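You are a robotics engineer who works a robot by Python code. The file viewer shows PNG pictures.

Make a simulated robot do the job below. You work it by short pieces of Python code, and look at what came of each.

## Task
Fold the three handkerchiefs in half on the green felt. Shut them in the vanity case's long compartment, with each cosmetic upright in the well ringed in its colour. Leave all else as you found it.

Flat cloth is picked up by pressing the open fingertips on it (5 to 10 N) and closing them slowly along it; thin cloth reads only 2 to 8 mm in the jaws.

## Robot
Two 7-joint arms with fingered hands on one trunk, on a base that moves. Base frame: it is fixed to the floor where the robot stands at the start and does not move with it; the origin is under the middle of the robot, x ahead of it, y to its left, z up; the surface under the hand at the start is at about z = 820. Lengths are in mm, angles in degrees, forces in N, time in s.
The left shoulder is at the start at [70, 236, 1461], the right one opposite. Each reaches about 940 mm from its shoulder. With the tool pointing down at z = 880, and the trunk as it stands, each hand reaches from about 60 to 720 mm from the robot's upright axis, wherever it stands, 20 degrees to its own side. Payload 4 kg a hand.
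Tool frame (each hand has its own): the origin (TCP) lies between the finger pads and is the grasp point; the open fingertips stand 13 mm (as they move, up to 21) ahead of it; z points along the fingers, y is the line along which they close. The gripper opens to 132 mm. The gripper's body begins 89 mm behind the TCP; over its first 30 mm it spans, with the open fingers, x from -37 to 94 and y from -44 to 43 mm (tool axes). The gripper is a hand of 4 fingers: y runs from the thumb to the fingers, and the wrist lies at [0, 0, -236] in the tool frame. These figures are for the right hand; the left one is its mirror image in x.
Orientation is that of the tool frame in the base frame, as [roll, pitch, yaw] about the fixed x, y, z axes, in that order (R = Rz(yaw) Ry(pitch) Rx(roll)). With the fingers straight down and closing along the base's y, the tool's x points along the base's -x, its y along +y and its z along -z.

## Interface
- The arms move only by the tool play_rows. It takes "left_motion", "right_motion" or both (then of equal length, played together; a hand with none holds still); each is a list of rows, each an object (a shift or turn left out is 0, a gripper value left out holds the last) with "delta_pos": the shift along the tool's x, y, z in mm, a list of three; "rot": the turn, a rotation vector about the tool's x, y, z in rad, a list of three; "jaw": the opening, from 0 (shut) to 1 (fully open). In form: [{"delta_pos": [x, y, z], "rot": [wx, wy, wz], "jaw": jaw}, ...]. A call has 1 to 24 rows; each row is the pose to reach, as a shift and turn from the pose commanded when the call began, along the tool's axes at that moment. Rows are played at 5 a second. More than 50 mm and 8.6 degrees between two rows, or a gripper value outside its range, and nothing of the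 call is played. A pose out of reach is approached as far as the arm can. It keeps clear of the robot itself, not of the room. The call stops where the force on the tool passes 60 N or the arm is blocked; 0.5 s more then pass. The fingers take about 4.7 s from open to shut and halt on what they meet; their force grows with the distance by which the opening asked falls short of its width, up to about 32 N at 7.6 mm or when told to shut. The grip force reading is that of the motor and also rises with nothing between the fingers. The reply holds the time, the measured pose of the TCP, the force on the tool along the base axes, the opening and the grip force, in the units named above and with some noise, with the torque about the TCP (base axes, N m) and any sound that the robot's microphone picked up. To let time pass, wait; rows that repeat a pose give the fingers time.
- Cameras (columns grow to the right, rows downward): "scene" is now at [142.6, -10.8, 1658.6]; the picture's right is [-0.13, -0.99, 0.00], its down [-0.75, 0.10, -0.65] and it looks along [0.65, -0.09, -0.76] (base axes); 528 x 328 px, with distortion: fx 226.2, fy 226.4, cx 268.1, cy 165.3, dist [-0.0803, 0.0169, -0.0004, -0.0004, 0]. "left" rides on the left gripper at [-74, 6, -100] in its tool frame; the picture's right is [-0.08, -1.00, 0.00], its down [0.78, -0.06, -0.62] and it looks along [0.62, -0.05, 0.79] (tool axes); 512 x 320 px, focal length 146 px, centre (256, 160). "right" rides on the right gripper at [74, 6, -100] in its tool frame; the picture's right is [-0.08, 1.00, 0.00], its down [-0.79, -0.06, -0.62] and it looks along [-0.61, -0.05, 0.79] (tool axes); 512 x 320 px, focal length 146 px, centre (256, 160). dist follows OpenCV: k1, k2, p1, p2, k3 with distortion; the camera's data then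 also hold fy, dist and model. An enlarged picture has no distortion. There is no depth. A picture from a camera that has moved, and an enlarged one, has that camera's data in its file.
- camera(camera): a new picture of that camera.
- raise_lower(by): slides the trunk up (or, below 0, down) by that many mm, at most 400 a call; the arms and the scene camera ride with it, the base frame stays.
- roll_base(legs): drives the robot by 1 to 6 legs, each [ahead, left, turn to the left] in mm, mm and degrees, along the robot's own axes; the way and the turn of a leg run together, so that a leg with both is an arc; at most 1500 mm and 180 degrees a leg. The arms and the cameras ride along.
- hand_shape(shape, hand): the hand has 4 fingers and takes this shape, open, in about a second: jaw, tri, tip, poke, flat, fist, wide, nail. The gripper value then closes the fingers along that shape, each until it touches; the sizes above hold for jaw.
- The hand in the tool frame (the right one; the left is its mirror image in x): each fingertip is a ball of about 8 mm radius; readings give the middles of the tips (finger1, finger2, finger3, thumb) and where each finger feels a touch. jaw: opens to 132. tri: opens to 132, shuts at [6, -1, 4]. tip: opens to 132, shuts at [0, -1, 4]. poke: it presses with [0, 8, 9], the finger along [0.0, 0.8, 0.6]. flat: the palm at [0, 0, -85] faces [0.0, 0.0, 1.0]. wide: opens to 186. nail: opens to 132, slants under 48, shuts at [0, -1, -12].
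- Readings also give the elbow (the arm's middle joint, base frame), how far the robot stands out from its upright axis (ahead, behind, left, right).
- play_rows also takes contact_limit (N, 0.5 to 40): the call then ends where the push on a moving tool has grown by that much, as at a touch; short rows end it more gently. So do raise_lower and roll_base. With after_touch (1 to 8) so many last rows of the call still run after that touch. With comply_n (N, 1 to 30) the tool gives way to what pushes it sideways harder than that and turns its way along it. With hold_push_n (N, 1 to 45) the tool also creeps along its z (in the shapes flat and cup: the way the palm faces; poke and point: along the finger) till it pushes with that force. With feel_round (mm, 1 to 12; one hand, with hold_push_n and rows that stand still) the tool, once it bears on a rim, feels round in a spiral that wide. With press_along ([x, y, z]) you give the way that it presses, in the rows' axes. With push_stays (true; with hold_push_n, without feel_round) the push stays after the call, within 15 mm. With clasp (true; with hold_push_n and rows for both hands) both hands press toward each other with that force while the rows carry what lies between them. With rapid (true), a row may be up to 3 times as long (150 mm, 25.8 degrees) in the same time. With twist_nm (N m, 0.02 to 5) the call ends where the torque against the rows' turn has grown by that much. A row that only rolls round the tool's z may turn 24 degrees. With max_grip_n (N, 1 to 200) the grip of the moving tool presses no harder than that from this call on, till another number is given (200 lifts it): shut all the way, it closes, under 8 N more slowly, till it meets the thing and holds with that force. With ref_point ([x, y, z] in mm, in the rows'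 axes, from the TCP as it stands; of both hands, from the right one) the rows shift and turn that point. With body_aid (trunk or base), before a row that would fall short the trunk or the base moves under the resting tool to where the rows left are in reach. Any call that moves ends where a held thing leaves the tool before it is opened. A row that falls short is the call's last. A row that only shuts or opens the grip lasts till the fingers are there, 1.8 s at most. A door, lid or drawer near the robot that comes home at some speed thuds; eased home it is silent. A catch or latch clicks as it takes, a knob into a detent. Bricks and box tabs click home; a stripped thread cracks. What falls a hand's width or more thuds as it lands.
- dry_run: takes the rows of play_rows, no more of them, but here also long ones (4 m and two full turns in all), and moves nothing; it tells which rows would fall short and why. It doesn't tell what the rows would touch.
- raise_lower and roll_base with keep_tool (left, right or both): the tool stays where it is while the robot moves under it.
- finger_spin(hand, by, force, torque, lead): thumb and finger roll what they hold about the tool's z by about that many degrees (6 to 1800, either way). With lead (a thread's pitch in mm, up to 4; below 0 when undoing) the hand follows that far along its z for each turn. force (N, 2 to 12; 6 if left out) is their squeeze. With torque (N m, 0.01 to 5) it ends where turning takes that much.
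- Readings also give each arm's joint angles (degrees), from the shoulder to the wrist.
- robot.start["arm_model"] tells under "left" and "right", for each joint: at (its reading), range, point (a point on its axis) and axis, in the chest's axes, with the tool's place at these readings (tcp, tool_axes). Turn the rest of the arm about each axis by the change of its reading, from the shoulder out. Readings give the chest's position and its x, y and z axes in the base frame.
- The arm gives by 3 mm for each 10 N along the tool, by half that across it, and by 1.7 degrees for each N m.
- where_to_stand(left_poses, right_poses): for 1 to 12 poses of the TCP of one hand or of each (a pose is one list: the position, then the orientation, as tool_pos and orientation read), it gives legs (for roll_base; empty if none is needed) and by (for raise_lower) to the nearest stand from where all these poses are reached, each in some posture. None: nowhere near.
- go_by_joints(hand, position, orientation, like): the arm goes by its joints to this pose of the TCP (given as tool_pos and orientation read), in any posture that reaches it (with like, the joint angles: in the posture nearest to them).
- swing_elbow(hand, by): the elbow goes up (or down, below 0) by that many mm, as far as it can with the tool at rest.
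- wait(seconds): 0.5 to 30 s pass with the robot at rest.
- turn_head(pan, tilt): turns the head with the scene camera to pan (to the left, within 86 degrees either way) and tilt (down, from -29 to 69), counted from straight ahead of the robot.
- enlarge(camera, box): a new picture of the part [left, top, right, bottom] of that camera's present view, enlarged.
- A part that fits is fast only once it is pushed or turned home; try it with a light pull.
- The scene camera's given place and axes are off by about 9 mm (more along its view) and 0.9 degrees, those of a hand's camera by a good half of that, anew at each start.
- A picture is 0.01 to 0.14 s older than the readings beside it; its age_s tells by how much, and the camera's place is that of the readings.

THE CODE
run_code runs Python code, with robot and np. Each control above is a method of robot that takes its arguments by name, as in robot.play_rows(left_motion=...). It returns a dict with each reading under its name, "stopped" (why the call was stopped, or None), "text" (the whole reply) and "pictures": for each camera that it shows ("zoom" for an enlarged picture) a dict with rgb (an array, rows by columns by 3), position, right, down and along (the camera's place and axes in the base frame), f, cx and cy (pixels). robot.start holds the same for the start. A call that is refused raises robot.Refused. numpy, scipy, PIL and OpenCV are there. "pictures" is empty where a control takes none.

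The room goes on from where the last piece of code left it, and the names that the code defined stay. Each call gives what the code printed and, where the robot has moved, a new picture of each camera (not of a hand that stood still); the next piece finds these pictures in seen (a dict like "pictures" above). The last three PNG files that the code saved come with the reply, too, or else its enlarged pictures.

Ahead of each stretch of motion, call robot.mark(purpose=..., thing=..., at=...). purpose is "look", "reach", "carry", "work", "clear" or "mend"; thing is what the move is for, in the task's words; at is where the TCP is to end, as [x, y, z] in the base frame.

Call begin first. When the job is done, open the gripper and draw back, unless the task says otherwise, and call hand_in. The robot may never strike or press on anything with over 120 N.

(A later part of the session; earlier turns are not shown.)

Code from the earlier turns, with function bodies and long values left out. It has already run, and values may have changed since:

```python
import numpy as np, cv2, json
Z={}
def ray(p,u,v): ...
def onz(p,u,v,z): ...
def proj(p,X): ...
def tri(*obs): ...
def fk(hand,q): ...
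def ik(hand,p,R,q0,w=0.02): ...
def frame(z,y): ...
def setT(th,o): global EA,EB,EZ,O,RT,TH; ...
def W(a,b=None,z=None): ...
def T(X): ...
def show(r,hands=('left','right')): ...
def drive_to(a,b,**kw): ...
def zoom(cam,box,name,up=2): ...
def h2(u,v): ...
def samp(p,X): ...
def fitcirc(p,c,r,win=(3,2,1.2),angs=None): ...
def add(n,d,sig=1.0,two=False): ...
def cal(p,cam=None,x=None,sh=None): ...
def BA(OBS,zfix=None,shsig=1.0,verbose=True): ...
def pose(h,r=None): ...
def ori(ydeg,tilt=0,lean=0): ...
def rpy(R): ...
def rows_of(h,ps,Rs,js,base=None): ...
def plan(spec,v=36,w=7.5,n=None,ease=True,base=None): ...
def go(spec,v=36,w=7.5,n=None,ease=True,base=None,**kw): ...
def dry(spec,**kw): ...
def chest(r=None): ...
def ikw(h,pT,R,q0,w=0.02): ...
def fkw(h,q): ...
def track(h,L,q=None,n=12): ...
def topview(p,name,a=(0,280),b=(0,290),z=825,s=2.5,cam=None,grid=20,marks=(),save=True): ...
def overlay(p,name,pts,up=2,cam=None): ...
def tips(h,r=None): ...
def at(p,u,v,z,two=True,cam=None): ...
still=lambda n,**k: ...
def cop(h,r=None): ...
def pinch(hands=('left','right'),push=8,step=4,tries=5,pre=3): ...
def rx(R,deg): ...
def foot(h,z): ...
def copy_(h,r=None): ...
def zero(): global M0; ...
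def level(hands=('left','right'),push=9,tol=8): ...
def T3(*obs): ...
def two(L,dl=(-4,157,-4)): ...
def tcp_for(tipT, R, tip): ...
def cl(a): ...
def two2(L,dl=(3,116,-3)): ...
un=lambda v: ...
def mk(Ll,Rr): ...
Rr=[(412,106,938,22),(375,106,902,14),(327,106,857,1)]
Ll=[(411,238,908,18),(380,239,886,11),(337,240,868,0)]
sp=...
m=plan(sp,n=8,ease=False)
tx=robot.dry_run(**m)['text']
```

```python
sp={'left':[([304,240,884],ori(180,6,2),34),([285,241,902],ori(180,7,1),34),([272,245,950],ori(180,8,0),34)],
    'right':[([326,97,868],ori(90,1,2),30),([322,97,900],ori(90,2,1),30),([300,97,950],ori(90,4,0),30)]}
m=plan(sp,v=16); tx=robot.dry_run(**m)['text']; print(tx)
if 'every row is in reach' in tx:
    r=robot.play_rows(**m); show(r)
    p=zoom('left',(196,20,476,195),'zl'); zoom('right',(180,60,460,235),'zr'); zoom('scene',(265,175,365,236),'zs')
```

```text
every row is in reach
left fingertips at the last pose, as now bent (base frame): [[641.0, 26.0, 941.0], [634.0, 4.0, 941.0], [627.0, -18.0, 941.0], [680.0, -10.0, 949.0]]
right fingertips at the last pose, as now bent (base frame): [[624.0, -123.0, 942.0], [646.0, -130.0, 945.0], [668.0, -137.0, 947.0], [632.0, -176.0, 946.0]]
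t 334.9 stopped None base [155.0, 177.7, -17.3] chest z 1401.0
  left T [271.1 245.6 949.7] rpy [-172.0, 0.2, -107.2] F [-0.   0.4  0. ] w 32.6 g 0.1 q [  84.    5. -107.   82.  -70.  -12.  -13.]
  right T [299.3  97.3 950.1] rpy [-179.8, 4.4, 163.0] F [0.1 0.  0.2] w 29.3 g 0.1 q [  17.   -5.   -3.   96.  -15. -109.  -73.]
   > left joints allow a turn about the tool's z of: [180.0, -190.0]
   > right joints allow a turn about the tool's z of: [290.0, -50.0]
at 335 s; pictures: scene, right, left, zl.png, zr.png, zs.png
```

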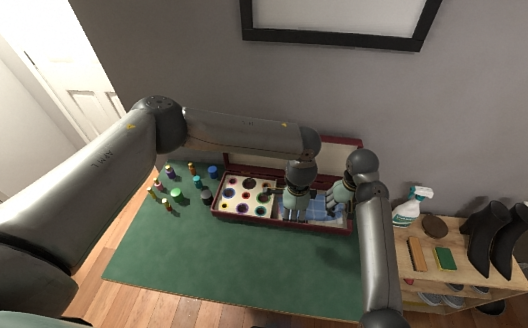

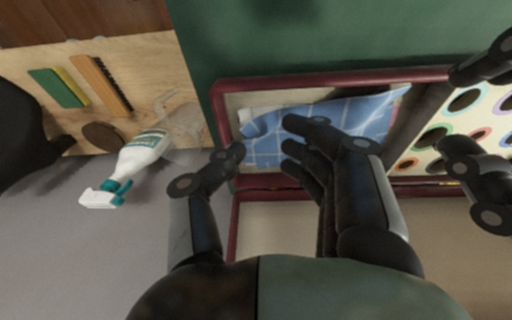

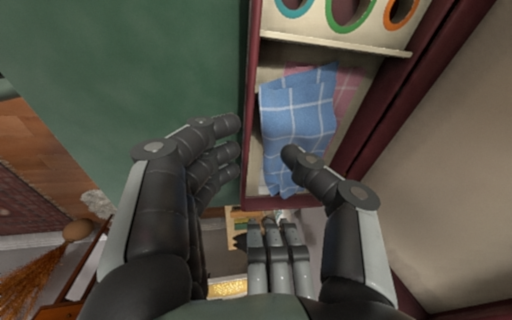

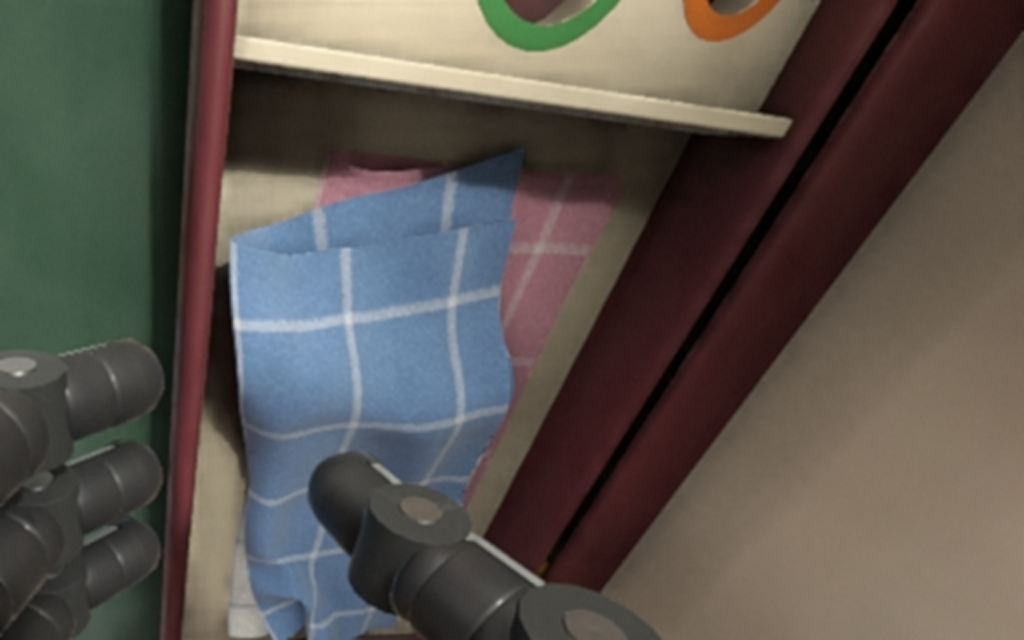

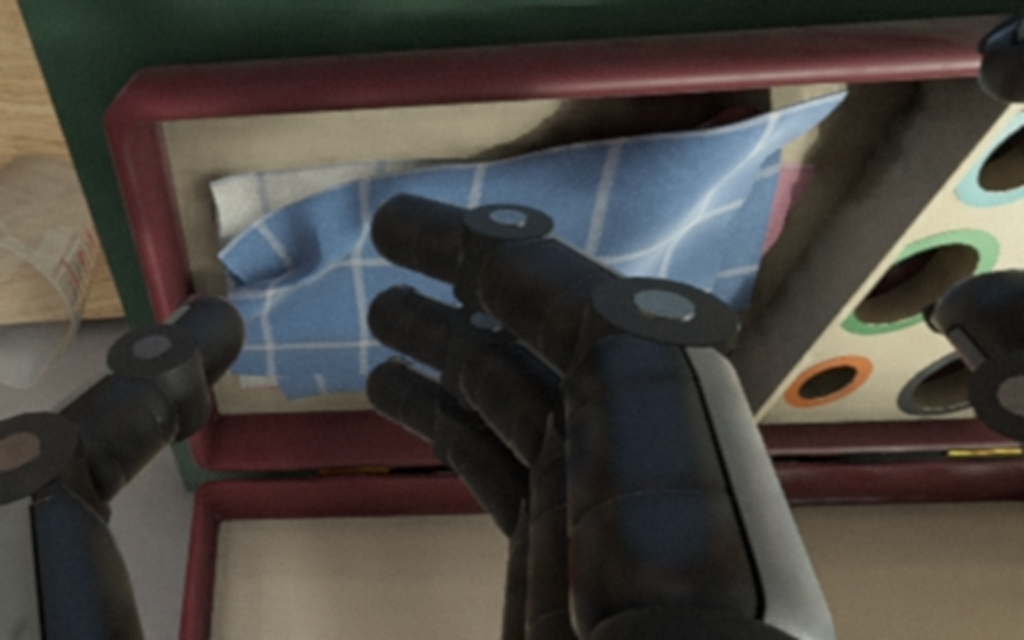

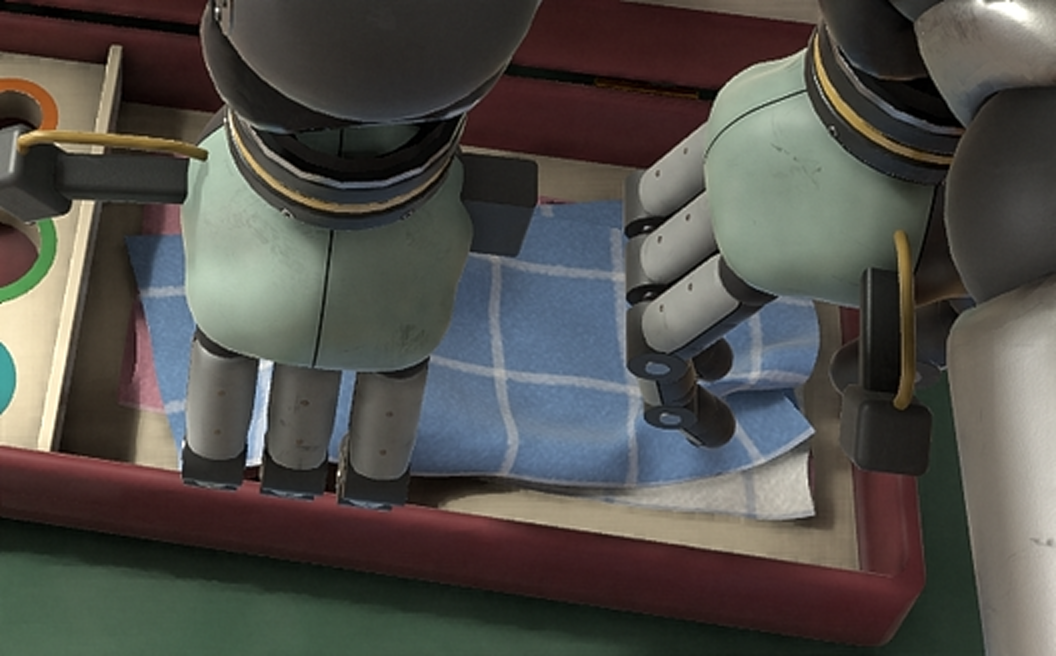

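```python
print('left crease end',T3(('zl',232,240,1),('zr',846,92,1)))
print('crease x4',T3(('zl',238,325,1),('zr',773,113,1)))
print('crease x3',T3(('zl',243,428,1),('zr',619,141,1)))
print('crease x2',T3(('zl',249,495,1),('zr',479,165,1)))
print('right crease end',T3(('zs',814,433,1),('zr',220,254,1)))
print('bottom left corner',T3(('zl',522,150,1),('zs',126,237,1)))
print('top left corner',at(Z['zl'],513,220,843),'bottom',at(Z['zl'],522,150,840))
print('right top corner',at(Z['zr'],235,375,841),'right bottom',at(Z['zr'],286,398,838))
print('front rim inner',at(Z['zl'],232,60,866),at(Z['zl'],196,560,866))
topview(Z['zr'],'tvr',a=(270,475),b=(30,340),z=843,s=3)
p=zoom('left',(226,50,386,210),'zl');topview(p,'tvl',a=(270,475),b=(30,340),z=843,s=3)
```

```text
left crease end (array([284. , 280.8, 853.9]), [3.3, 3.3])
crease x4 (array([287. , 255. , 860.2]), [2.8, 2.8])
crease x3 (array([294.3, 210.8, 855. ]), [2.8, 2.8])
crease x2 (array([303.9, 167.4, 843.1]), [2.9, 2.9])
right crease end (array([330.6,  63.7, 855.2]), [0.2, 0.2])
bottom left corner (array([368.8, 312.3, 865.5]), [2.7, 2.7])
top left corner [386.435 291.163 843.   ] bottom [382.277 312.047 840.   ]
right top corner [412.343  57.67  841.   ] right bottom [435.103  83.29  838.   ]
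front rim inner [274.662 326.245 866.   ] [273.772 148.564 866.   ]
at 335 s; pictures: tvr.png, zl.png, tvl.png
```

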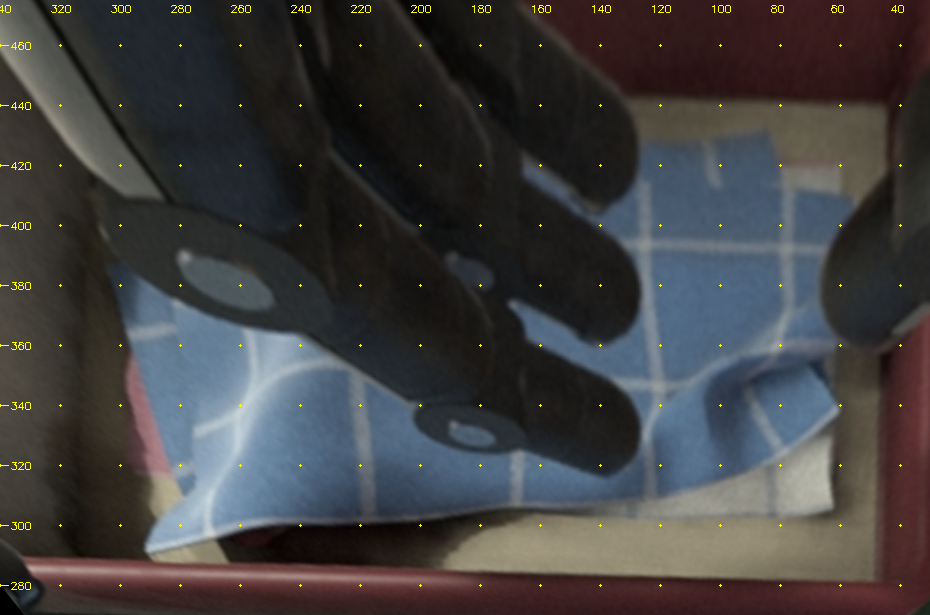

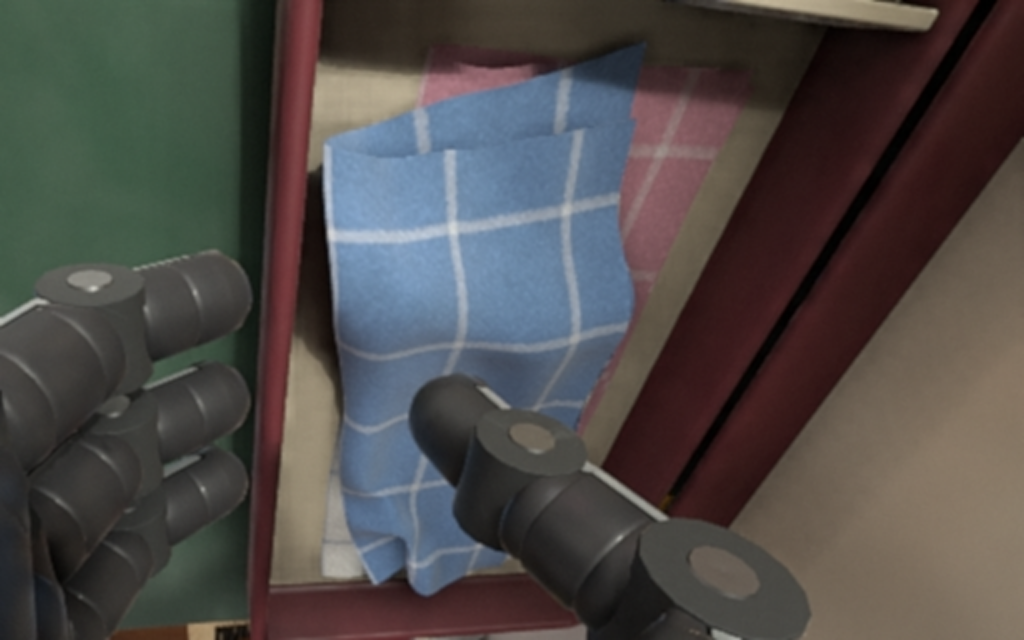

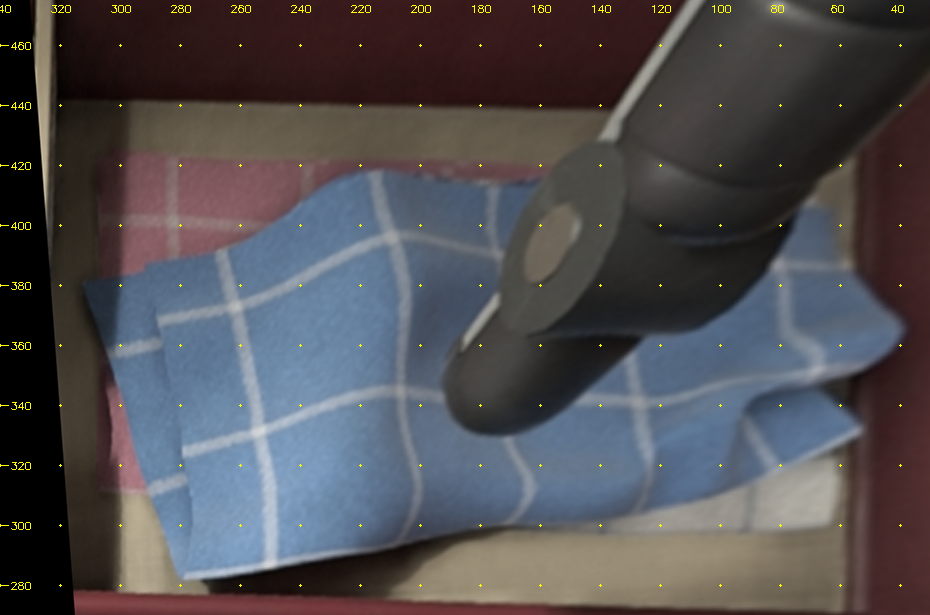

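```python
Rs=ori(0,20,0)
t1=tcp_for([397,84,872],Rs,[0,-10,4]); t2=tcp_for([397,84,851],Rs,[0,-10,4]); t3=tcp_for([420,99,848],Rs,[0,-10,4]); print(t1,t2,t3)
sp={'left':[([262,320,975],ori(195,10,0),34),([245,420,1000],ori(215,12,0),34)],'right':[([345,92,945],ori(50,12,0),12),(t1+[-3,0,12],Rs,0)]}
m=plan(sp); tx=robot.dry_run(**m)['text']; print(len(m['left_motion']),tx)
dry({'right':sp['right']+[(t2,Rs),(t3,Rs)]})
if 'every row is in reach' in tx:
    robot.mark(purpose='mend',thing='blue handkerchief',at=W(t3).tolist())
    r=robot.play_rows(**m); show(r); print(T(tips('right')).round())
    p=zoom('right',(116,20,436,220),'zr'); topview(p,'tvr',a=(270,475),b=(20,330),z=842,s=3,marks=[T(tips('right'))[3]]); zoom('scene',(265,175,365,236),'zs')
```

```text
[405.029  84.    879.179] [405.029  84.    858.179] [428.029  99.    855.179]
15 every row is in reach
left fingertips at the last pose, as now bent (base frame): [[654.0, 186.0, 988.0], [659.0, 164.0, 990.0], [666.0, 142.0, 993.0], [707.0, 180.0, 1000.0]]
right fingertips at the last pose, as now bent (base frame): [[763.0, -180.0, 893.0], [756.0, -202.0, 894.0], [749.0, -224.0, 894.0], [712.0, -188.0, 878.0]]
17 rows
every row is in reach
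right fingertips at the last pose, as now bent (base frame): [[792.0, -173.0, 857.0], [785.0, -195.0, 858.0], [778.0, -217.0, 858.0], [741.0, -181.0, 842.0]]
t 338.9 stopped None base [155.0, 177.7, -17.3] chest z 1401.3
  left T [244.9 418.9 999.9] rpy [-170.1, -7.1, -72.5] F [-0.   0.4  0.1] w 32.6 g 0.1 q [  90.   36. -107.  112.  -71.  -19.   20.]
  right T [401.5  84.3 890.4] rpy [160.4, -0.1, 73.0] F [-0.  -0.5  0.7] w 0.0 g 3.1 q [ 22.  -5.  -7.  77.  25. -78. -18.]
   > left joints allow a turn about the tool's z of: [200.0, -150.0]
   > right joints allow a turn about the tool's z of: [40.0, -330.0]
[[405. 107. 886.]
 [412.  85. 887.]
 [407.  61. 887.]
 [396.  84. 885.]]
at 339 s; pictures: scene, right, left, zr.png, tvr.png, zs.png
```

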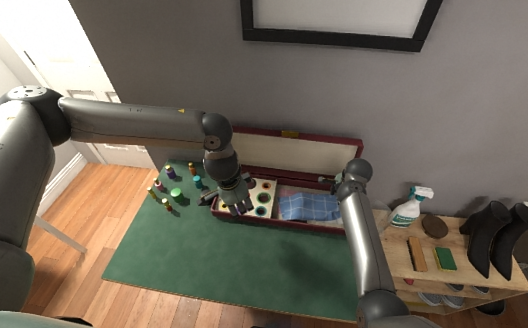

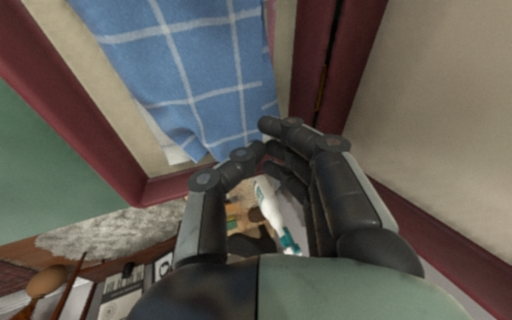

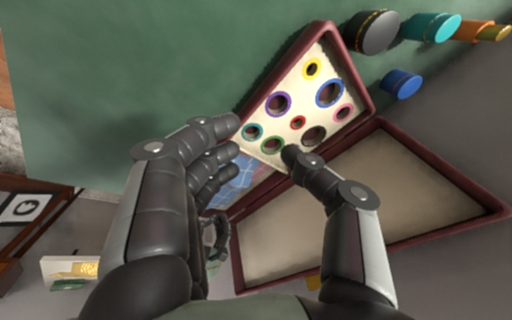

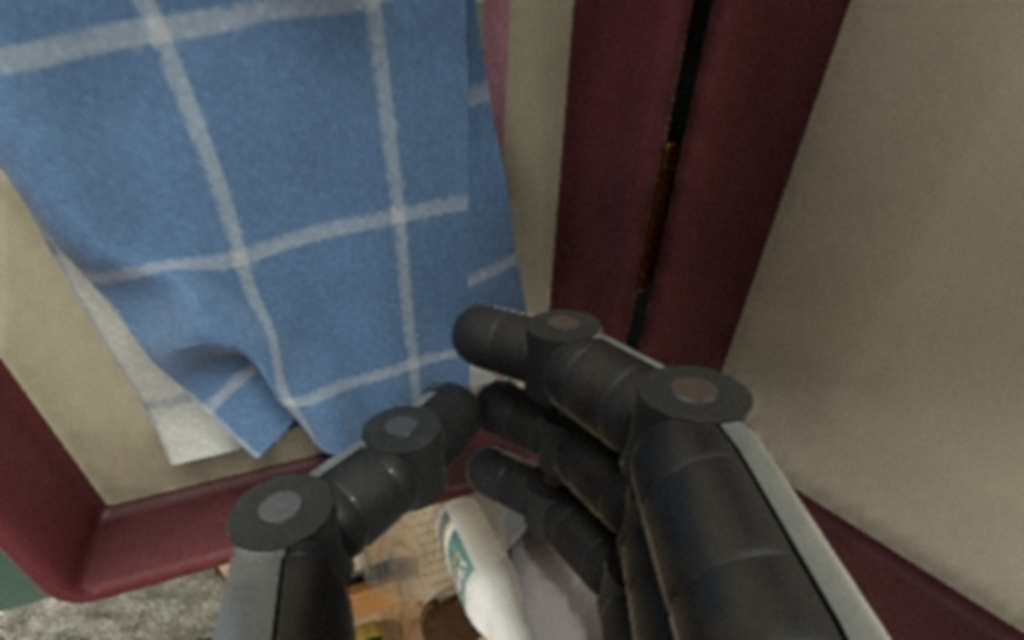

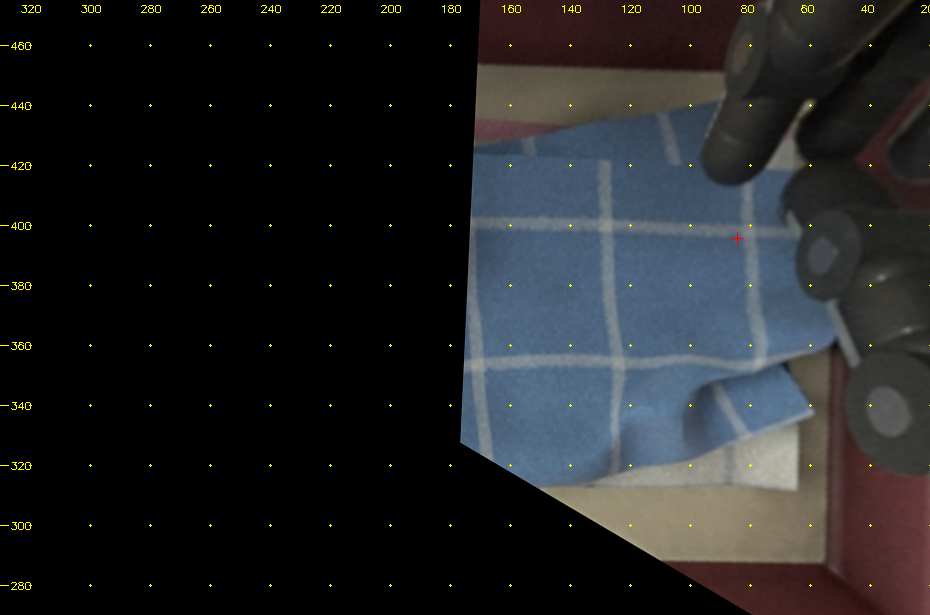

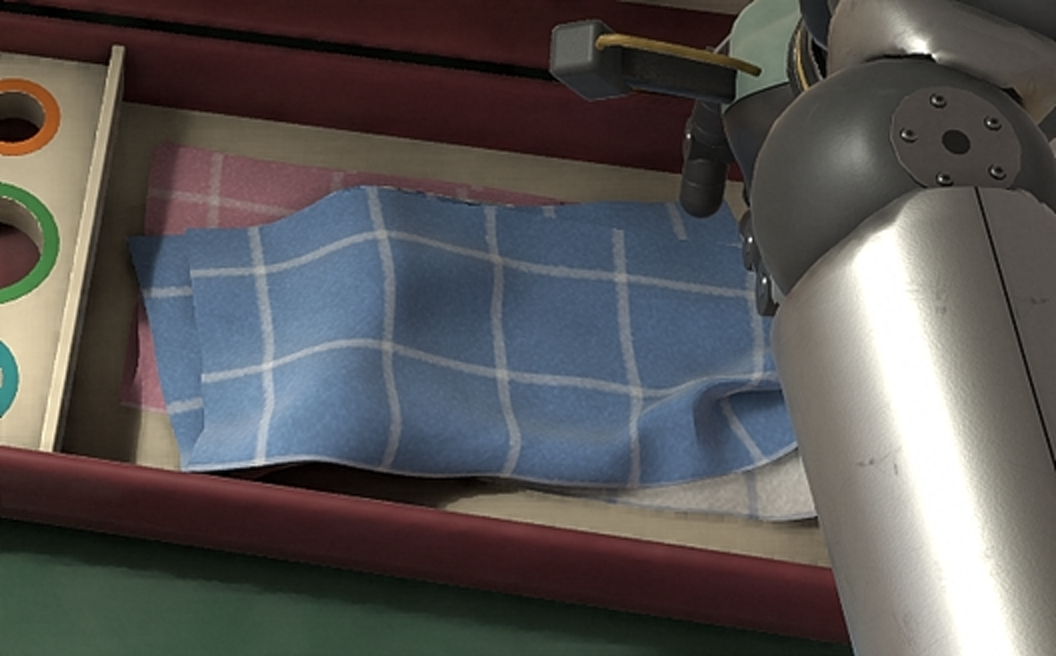

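```python
r=go({'right':[([400,86,857],Rs)]},v=12)
r=robot.play_rows(right_motion=still(4),hold_push_n=4); show(r,['right']); print(T(tips('right')).round(1))
pT=T(pose('right')[0])
if r['right_wrist_force'][2]>2.5 and pT[2]<857:
    r=go({'right':[([pT[0]+19,pT[1]+19,pT[2]-1.5],Rs)]},v=6,hold_push_n=4.5); print(T(tips('right')).round(1))
p=zoom('right',(116,20,436,220),'zr'); topview(p,'tvr',a=(270,475),b=(20,330),z=842,s=3,marks=[T(tips('right'))[3]]); zoom('scene',(265,175,365,236),'zs')
```

```text
t 340.2 stopped None base [155.0, 177.7, -17.3] chest z 1401.2
  right T [399.2  85.8 856.7] rpy [160.1, -0.2, 72.9] F [ 0.3 -0.4  1. ] w 0.0 g 2.8 q [ 21.  -7.  -4.  73.  23. -73. -18.]
   > right joints allow a turn about the tool's z of: [20.0, -330.0]
t 341.5 stopped None base [155.0, 177.7, -17.3] chest z 1401.2
  right T [400.9  85.8 854.9] rpy [160.0, -0.1, 72.9] F [ 0.3 -0.5  0.9] w 0.0 g 3.4 q [ 21.  -7.  -4.  72.  23. -72. -18.]
   > right joints allow a turn about the tool's z of: [20.0, -330.0]
[[400.8 108.9 851.6]
 [411.   86.1 851.8]
 [402.6  62.9 851.5]
 [396.8  86.  850.9]]
at 342 s; pictures: scene, right, zr.png, tvr.png, zs.png
```

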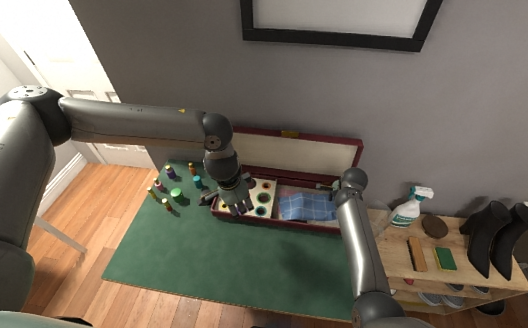

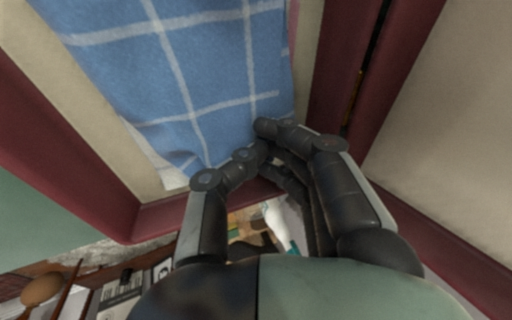

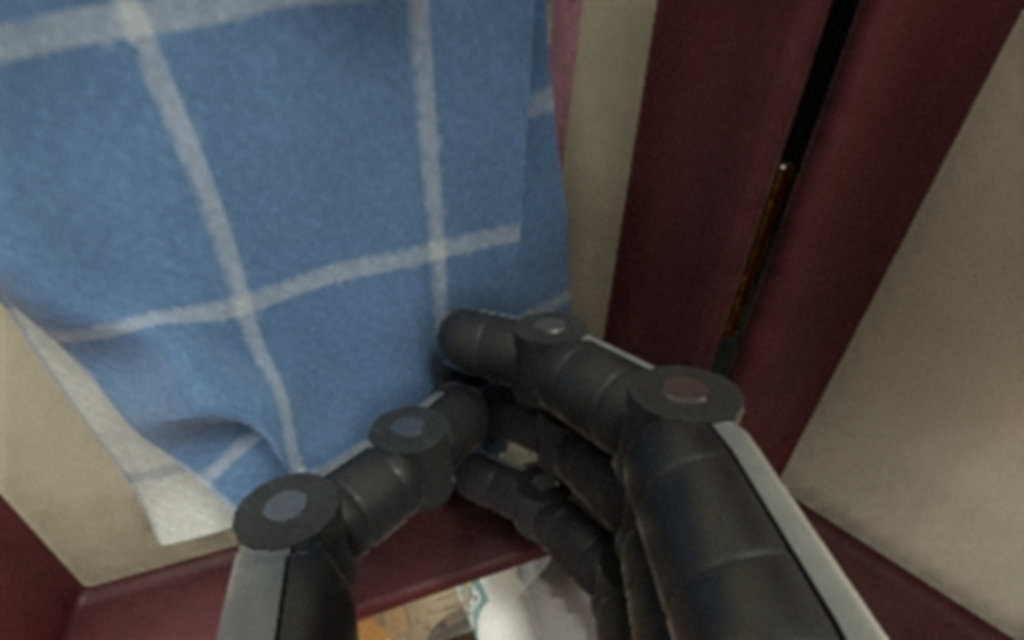

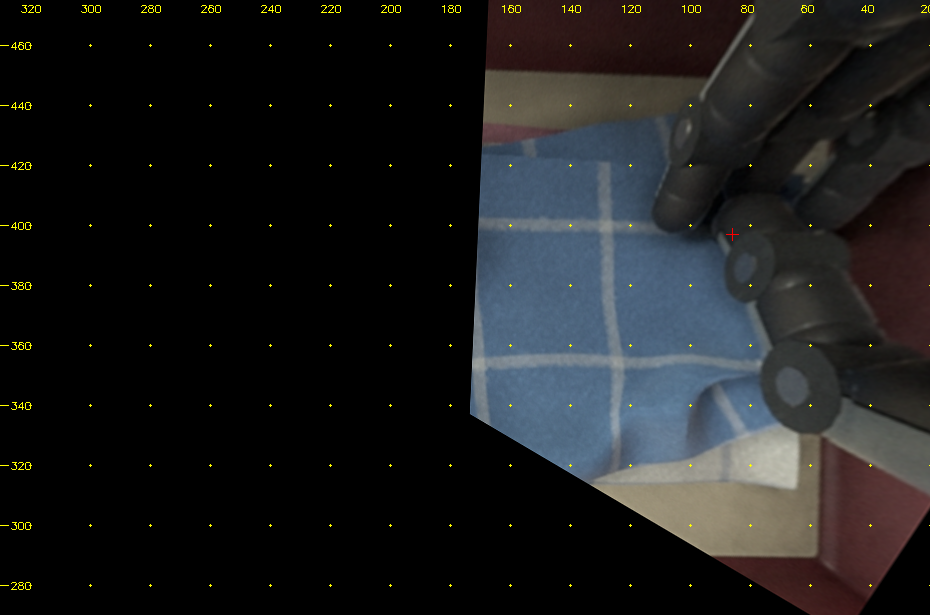

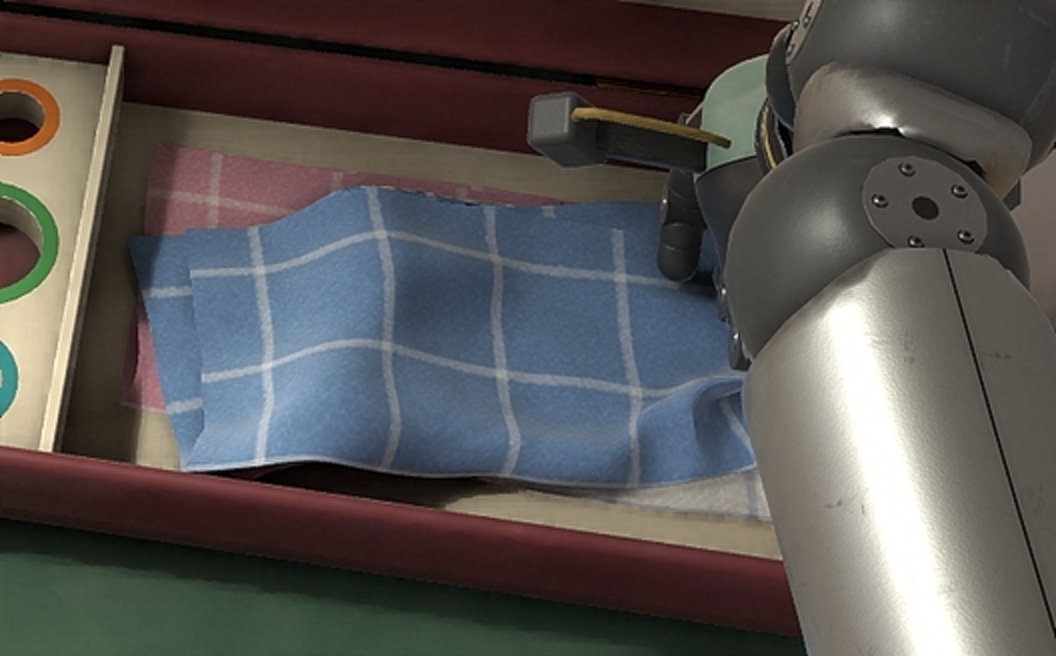

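```python
Rc=pose('right')[1]
dn=lambda s:(Rc.T@np.array([0,0,-s])).round(2).tolist()
r=robot.play_rows(right_motion=[{'delta_pos':dn(s)} for s in (1.5,2.5,2.5,2.5,2.5)],hold_push_n=4.5); show(r,['right']); print(T(tips('right')).round(1))
pT=T(pose('right')[0])
if r['right_wrist_force'][2]>2.8:
    r=go({'right':[([pT[0]+19,pT[1]+19,pT[2]-1],Rs)]},v=6,hold_push_n=4.5); print(T(tips('right')).round(1))
p=zoom('right',(116,20,436,220),'zr'); topview(p,'tvr',a=(270,475),b=(20,330),z=840,s=3,marks=[T(tips('right'))[3]]); zoom('scene',(265,175,365,236),'zs')
```

```text
t 342.8 stopped None base [155.0, 177.7, -17.3] chest z 1401.3
  right T [401.8  85.9 850.3] rpy [160.0, -0.1, 73.0] F [-0.7 -0.8  2.4] w 0.0 g 9.0 q [ 21.  -7.  -3.  71.  22. -71. -18.]
   > right joints allow a turn about the tool's z of: [20.0, -330.0]
[[401.7 109.  847. ]
 [412.5  86.3 848.3]
 [403.4  62.8 848.2]
 [399.5  85.5 846.9]]
at 343 s; pictures: scene, right, zr.png, tvr.png, zs.png
```

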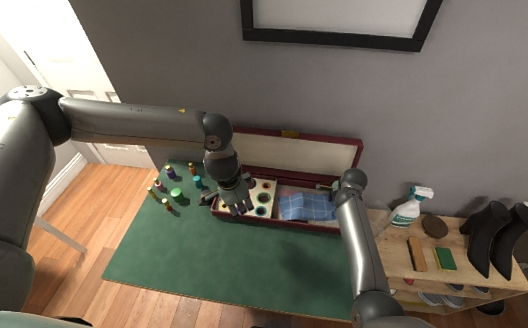

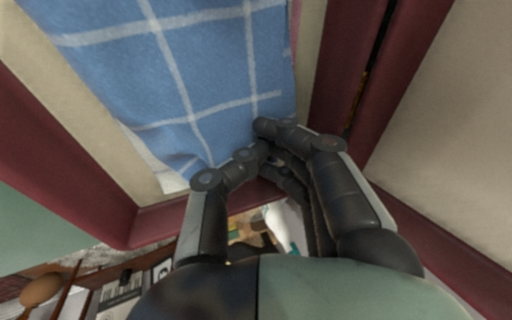

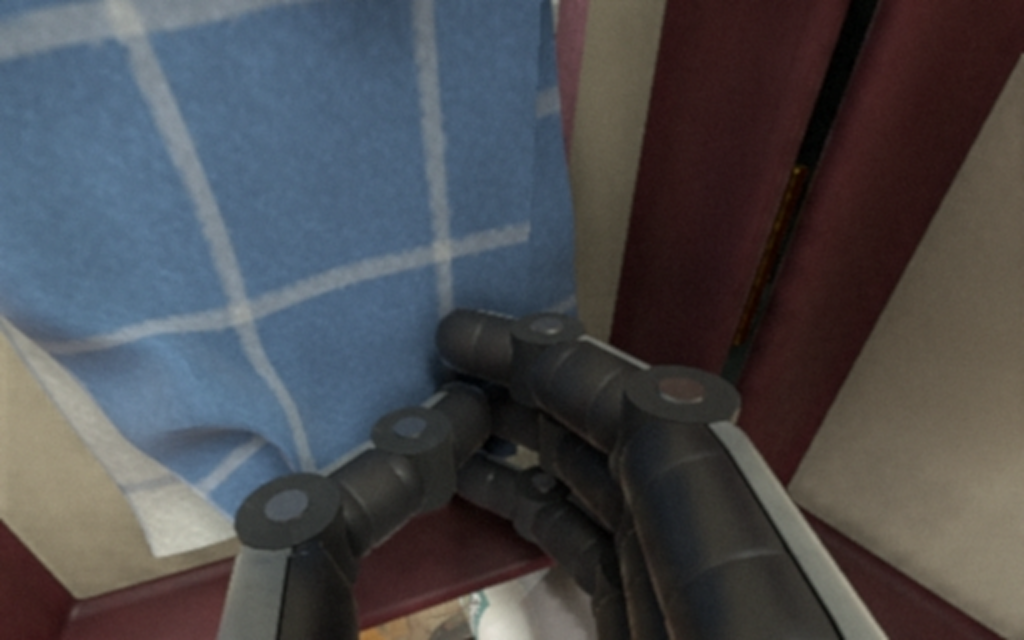

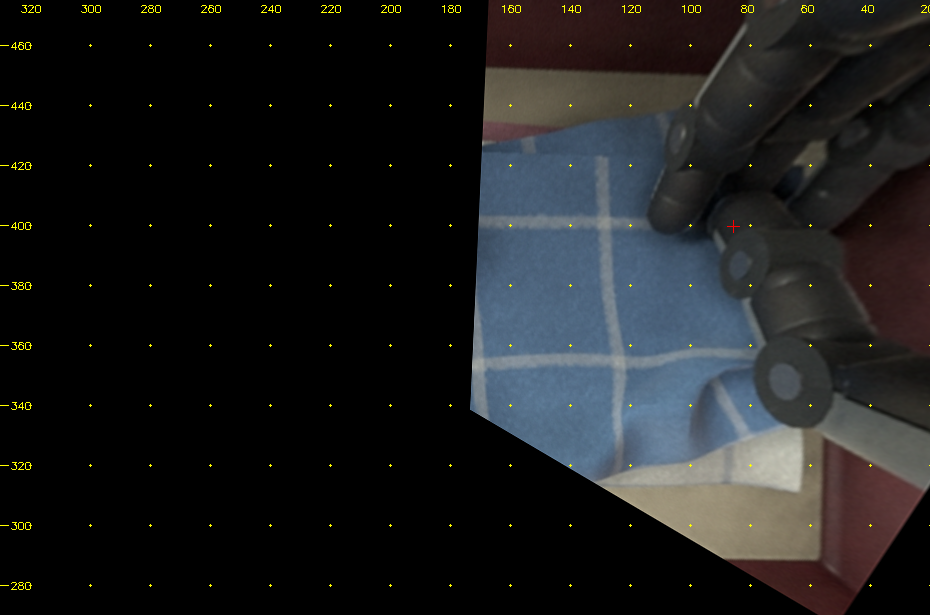

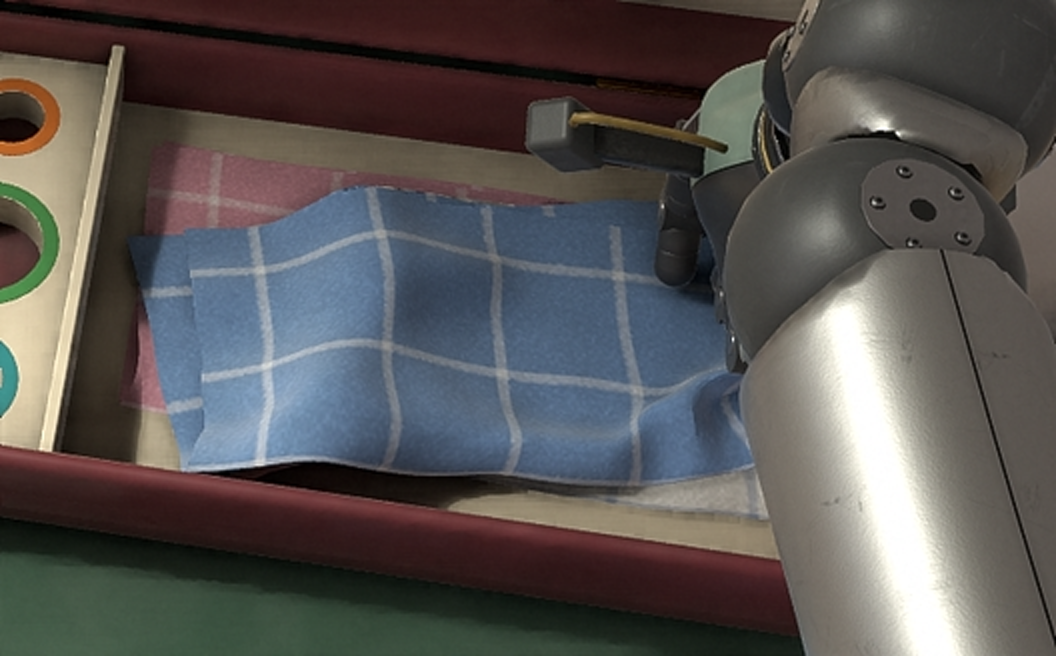

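```python
r=go({'right':[([pT[0]+17,pT[1]+19,pT[2]-1],ori(4,20,0))]},v=5,hold_push_n=4); print(T(tips('right')).round(1))
p=zoom('right',(116,20,436,220),'zr'); topview(p,'tvr',a=(270,475),b=(20,330),z=840,s=3,marks=[T(tips('right'))[3]]); zoom('scene',(265,175,365,236),'zs')
```

```text
t 344.5 stopped None base [155.0, 177.7, -17.3] chest z 1401.3
  right T [418.3 104.5 850.4] rpy [160.2, 1.4, 76.2] F [-0.7 -0.8  2.4] w 0.0 g 9.5 q [ 24.  -8.  -6.  66.  22. -70. -18.]
   > right joints allow a turn about the tool's z of: [20.0, -320.0]
[[416.9 127.4 846.5]
 [429.  105.4 848.3]
 [421.2  81.5 848.9]
 [416.  103.9 847. ]]
at 345 s; pictures: scene, right, zr.png, tvr.png, zs.png
```

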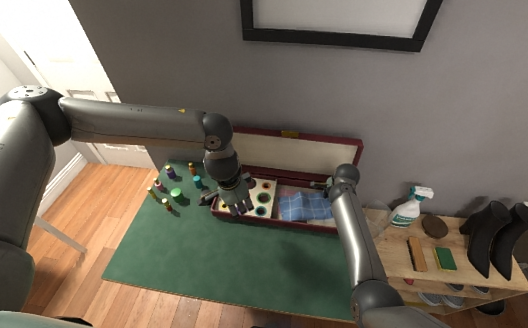

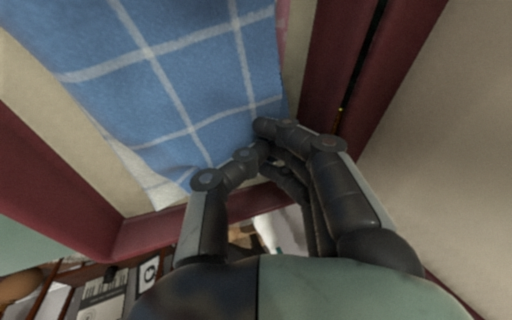

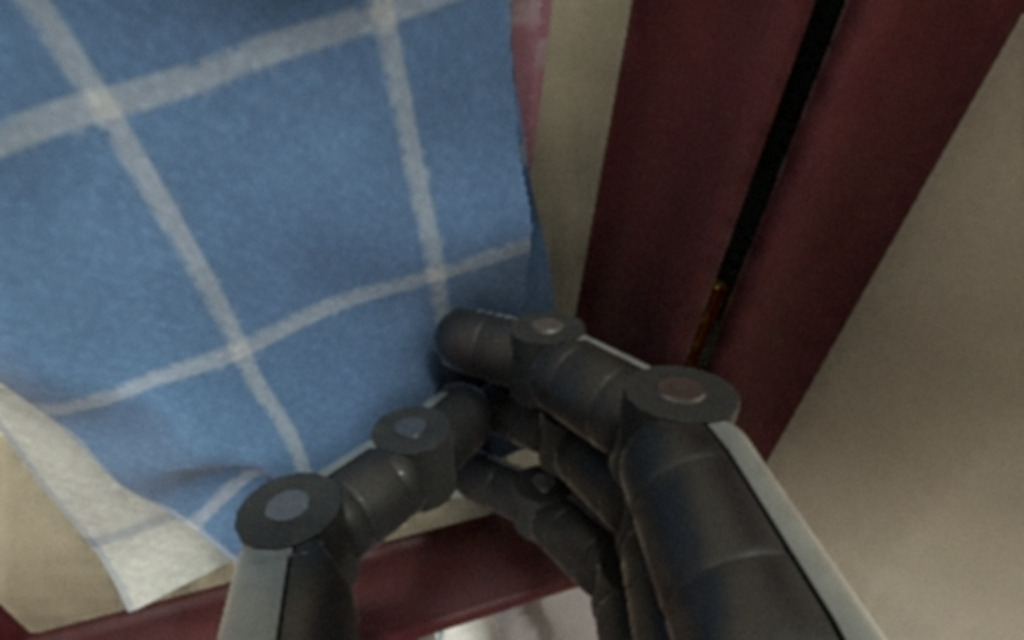

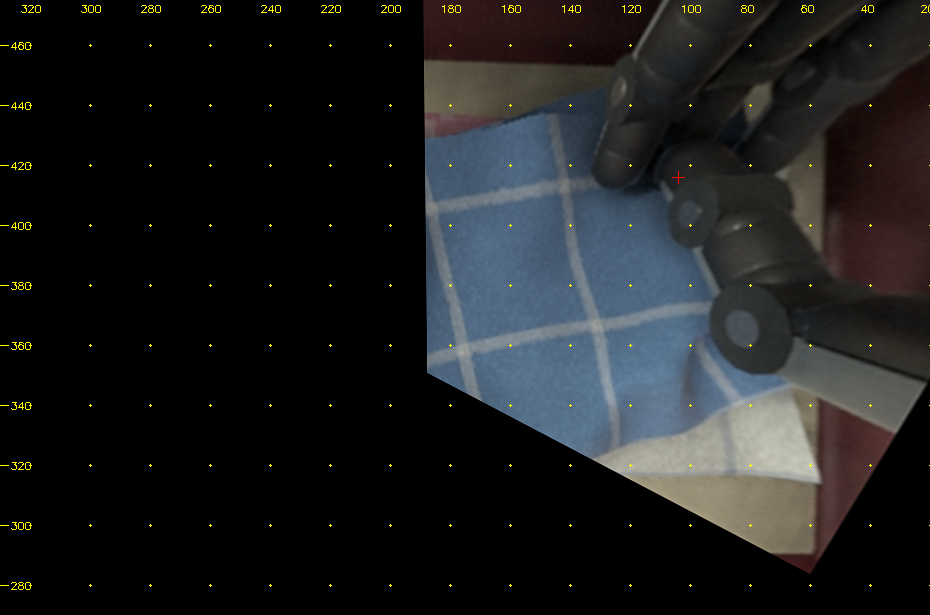

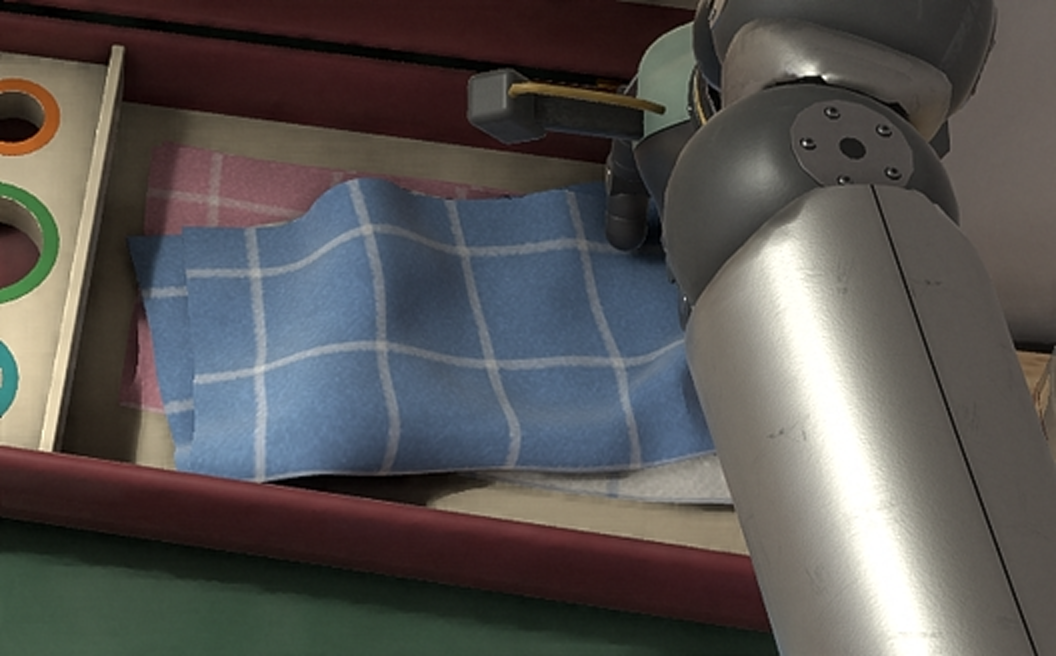

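```python
robot.mark(purpose='clear',thing='blue handkerchief',at=W(345,120,985).tolist())
sp={'right':[([416,104,875],ori(4,20,0),0),([395,112,935],ori(12,16,0),12),([350,125,990],ori(25,12,0),30)]}
r=go(sp,v=26)
p=zoom('right',(96,0,416,200),'zr'); topview(p,'tvr',a=(270,475),b=(20,330),z=842,s=3); zoom('scene',(265,175,365,236),'zs')
```

```text
t 346.8 stopped None base [155.0, 177.7, -17.3] chest z 1401.2
  right T [348.8 124.6 989.2] rpy [168.7, 5.2, 97.5] F [0.1 0.1 0.5] w 27.3 g 0.1 q [  23.    1.  -19.   94.   19. -104.  -25.]
   > right joints allow a turn about the tool's z of: [230.0, -170.0]
at 347 s; pictures: scene, right, zr.png, tvr.png, zs.png
```

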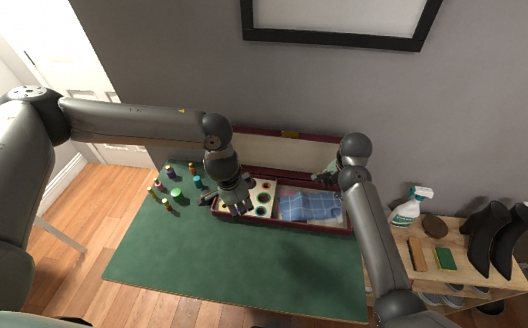

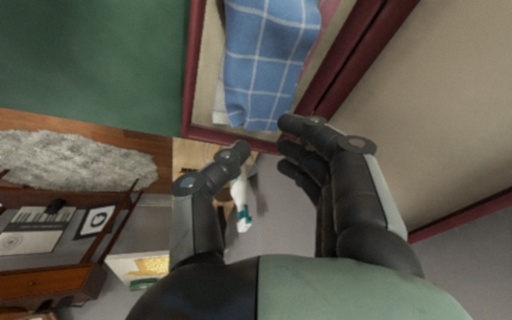

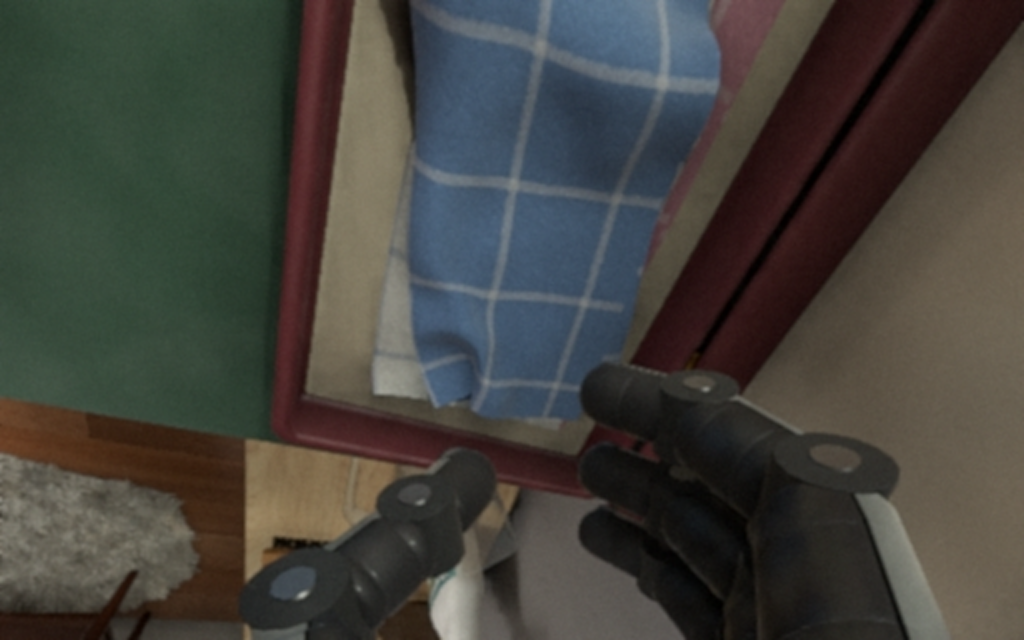

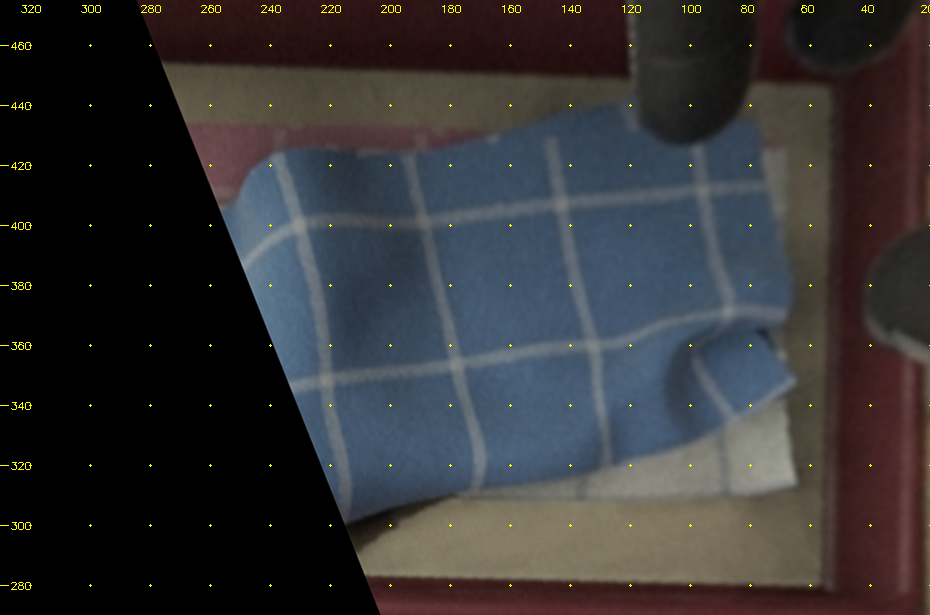

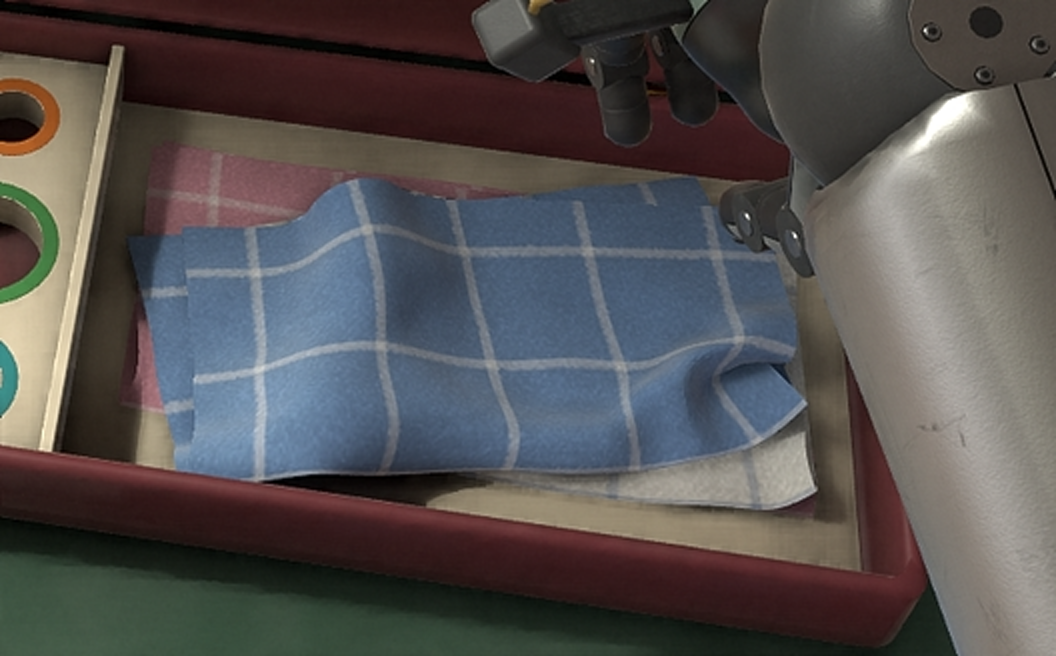

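```python
Zs=Z['zs']
for k,(u,v) in {'bot right':(697,178),'top right':(775,213),'top edge@b120':(655,205),'bot edge@b120':(645,182),'top left':(182,227),'bot left':(129,237),'far wall foot':(690,178-6)}.items(): print(k,at(Zs,u,v,838).round())
Rr_=ori(90,20,10); Rl_=ori(180,14,-20)
tr=tcp_for([441,112,880],Rr_,[0,-25,4]); tl=tcp_for([368,270,885],Rl_,[-23,24,4.5]); print(tr,tl)
sp={'left':[([330,330,965],ori(195,13,-10),33),(tl,Rl_,33)],'right':[([400,130,950],ori(65,18,6),70),(tr,Rr_,32)]}
dry(sp)
dry({'left':sp['left']+[(tl-[0,0,38],Rl_),(tl-[0,0,38],Rl_)],'right':sp['right']+[(tr-[0,0,38],Rr_),(tr-[0,24,38],Rr_)]})
```

```text
bot right [448.  96. 838.]
top right [436.  67. 838.]
top edge@b120 [433. 113. 838.]
bot edge@b120 [444. 116. 838.]
top left [398. 293. 838.]
bot left [391. 313. 838.]
far wall foot [451.  98. 838.]
[439.632 135.967 888.043] [390.198 251.866 902.425]
13 rows
every row is in reach
left fingertips at the last pose, as now bent (base frame): [[756.0, -7.0, 885.0], [749.0, -28.0, 892.0], [743.0, -48.0, 900.0], [797.0, -38.0, 905.0]]
right fingertips at the last pose, as now bent (base frame): [[773.0, -127.0, 879.0], [794.0, -135.0, 887.0], [814.0, -142.0, 895.0], [780.0, -177.0, 880.0]]
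14 rows
every row is in reach
left fingertips at the last pose, as now bent (base frame): [[756.0, -7.0, 847.0], [749.0, -28.0, 854.0], [743.0, -48.0, 862.0], [797.0, -38.0, 867.0]]
right fingertips at the last pose, as now bent (base frame): [[766.0, -150.0, 841.0], [787.0, -158.0, 849.0], [807.0, -165.0, 857.0], [773.0, -200.0, 842.0]]
at 347 s; pictures: scene
```

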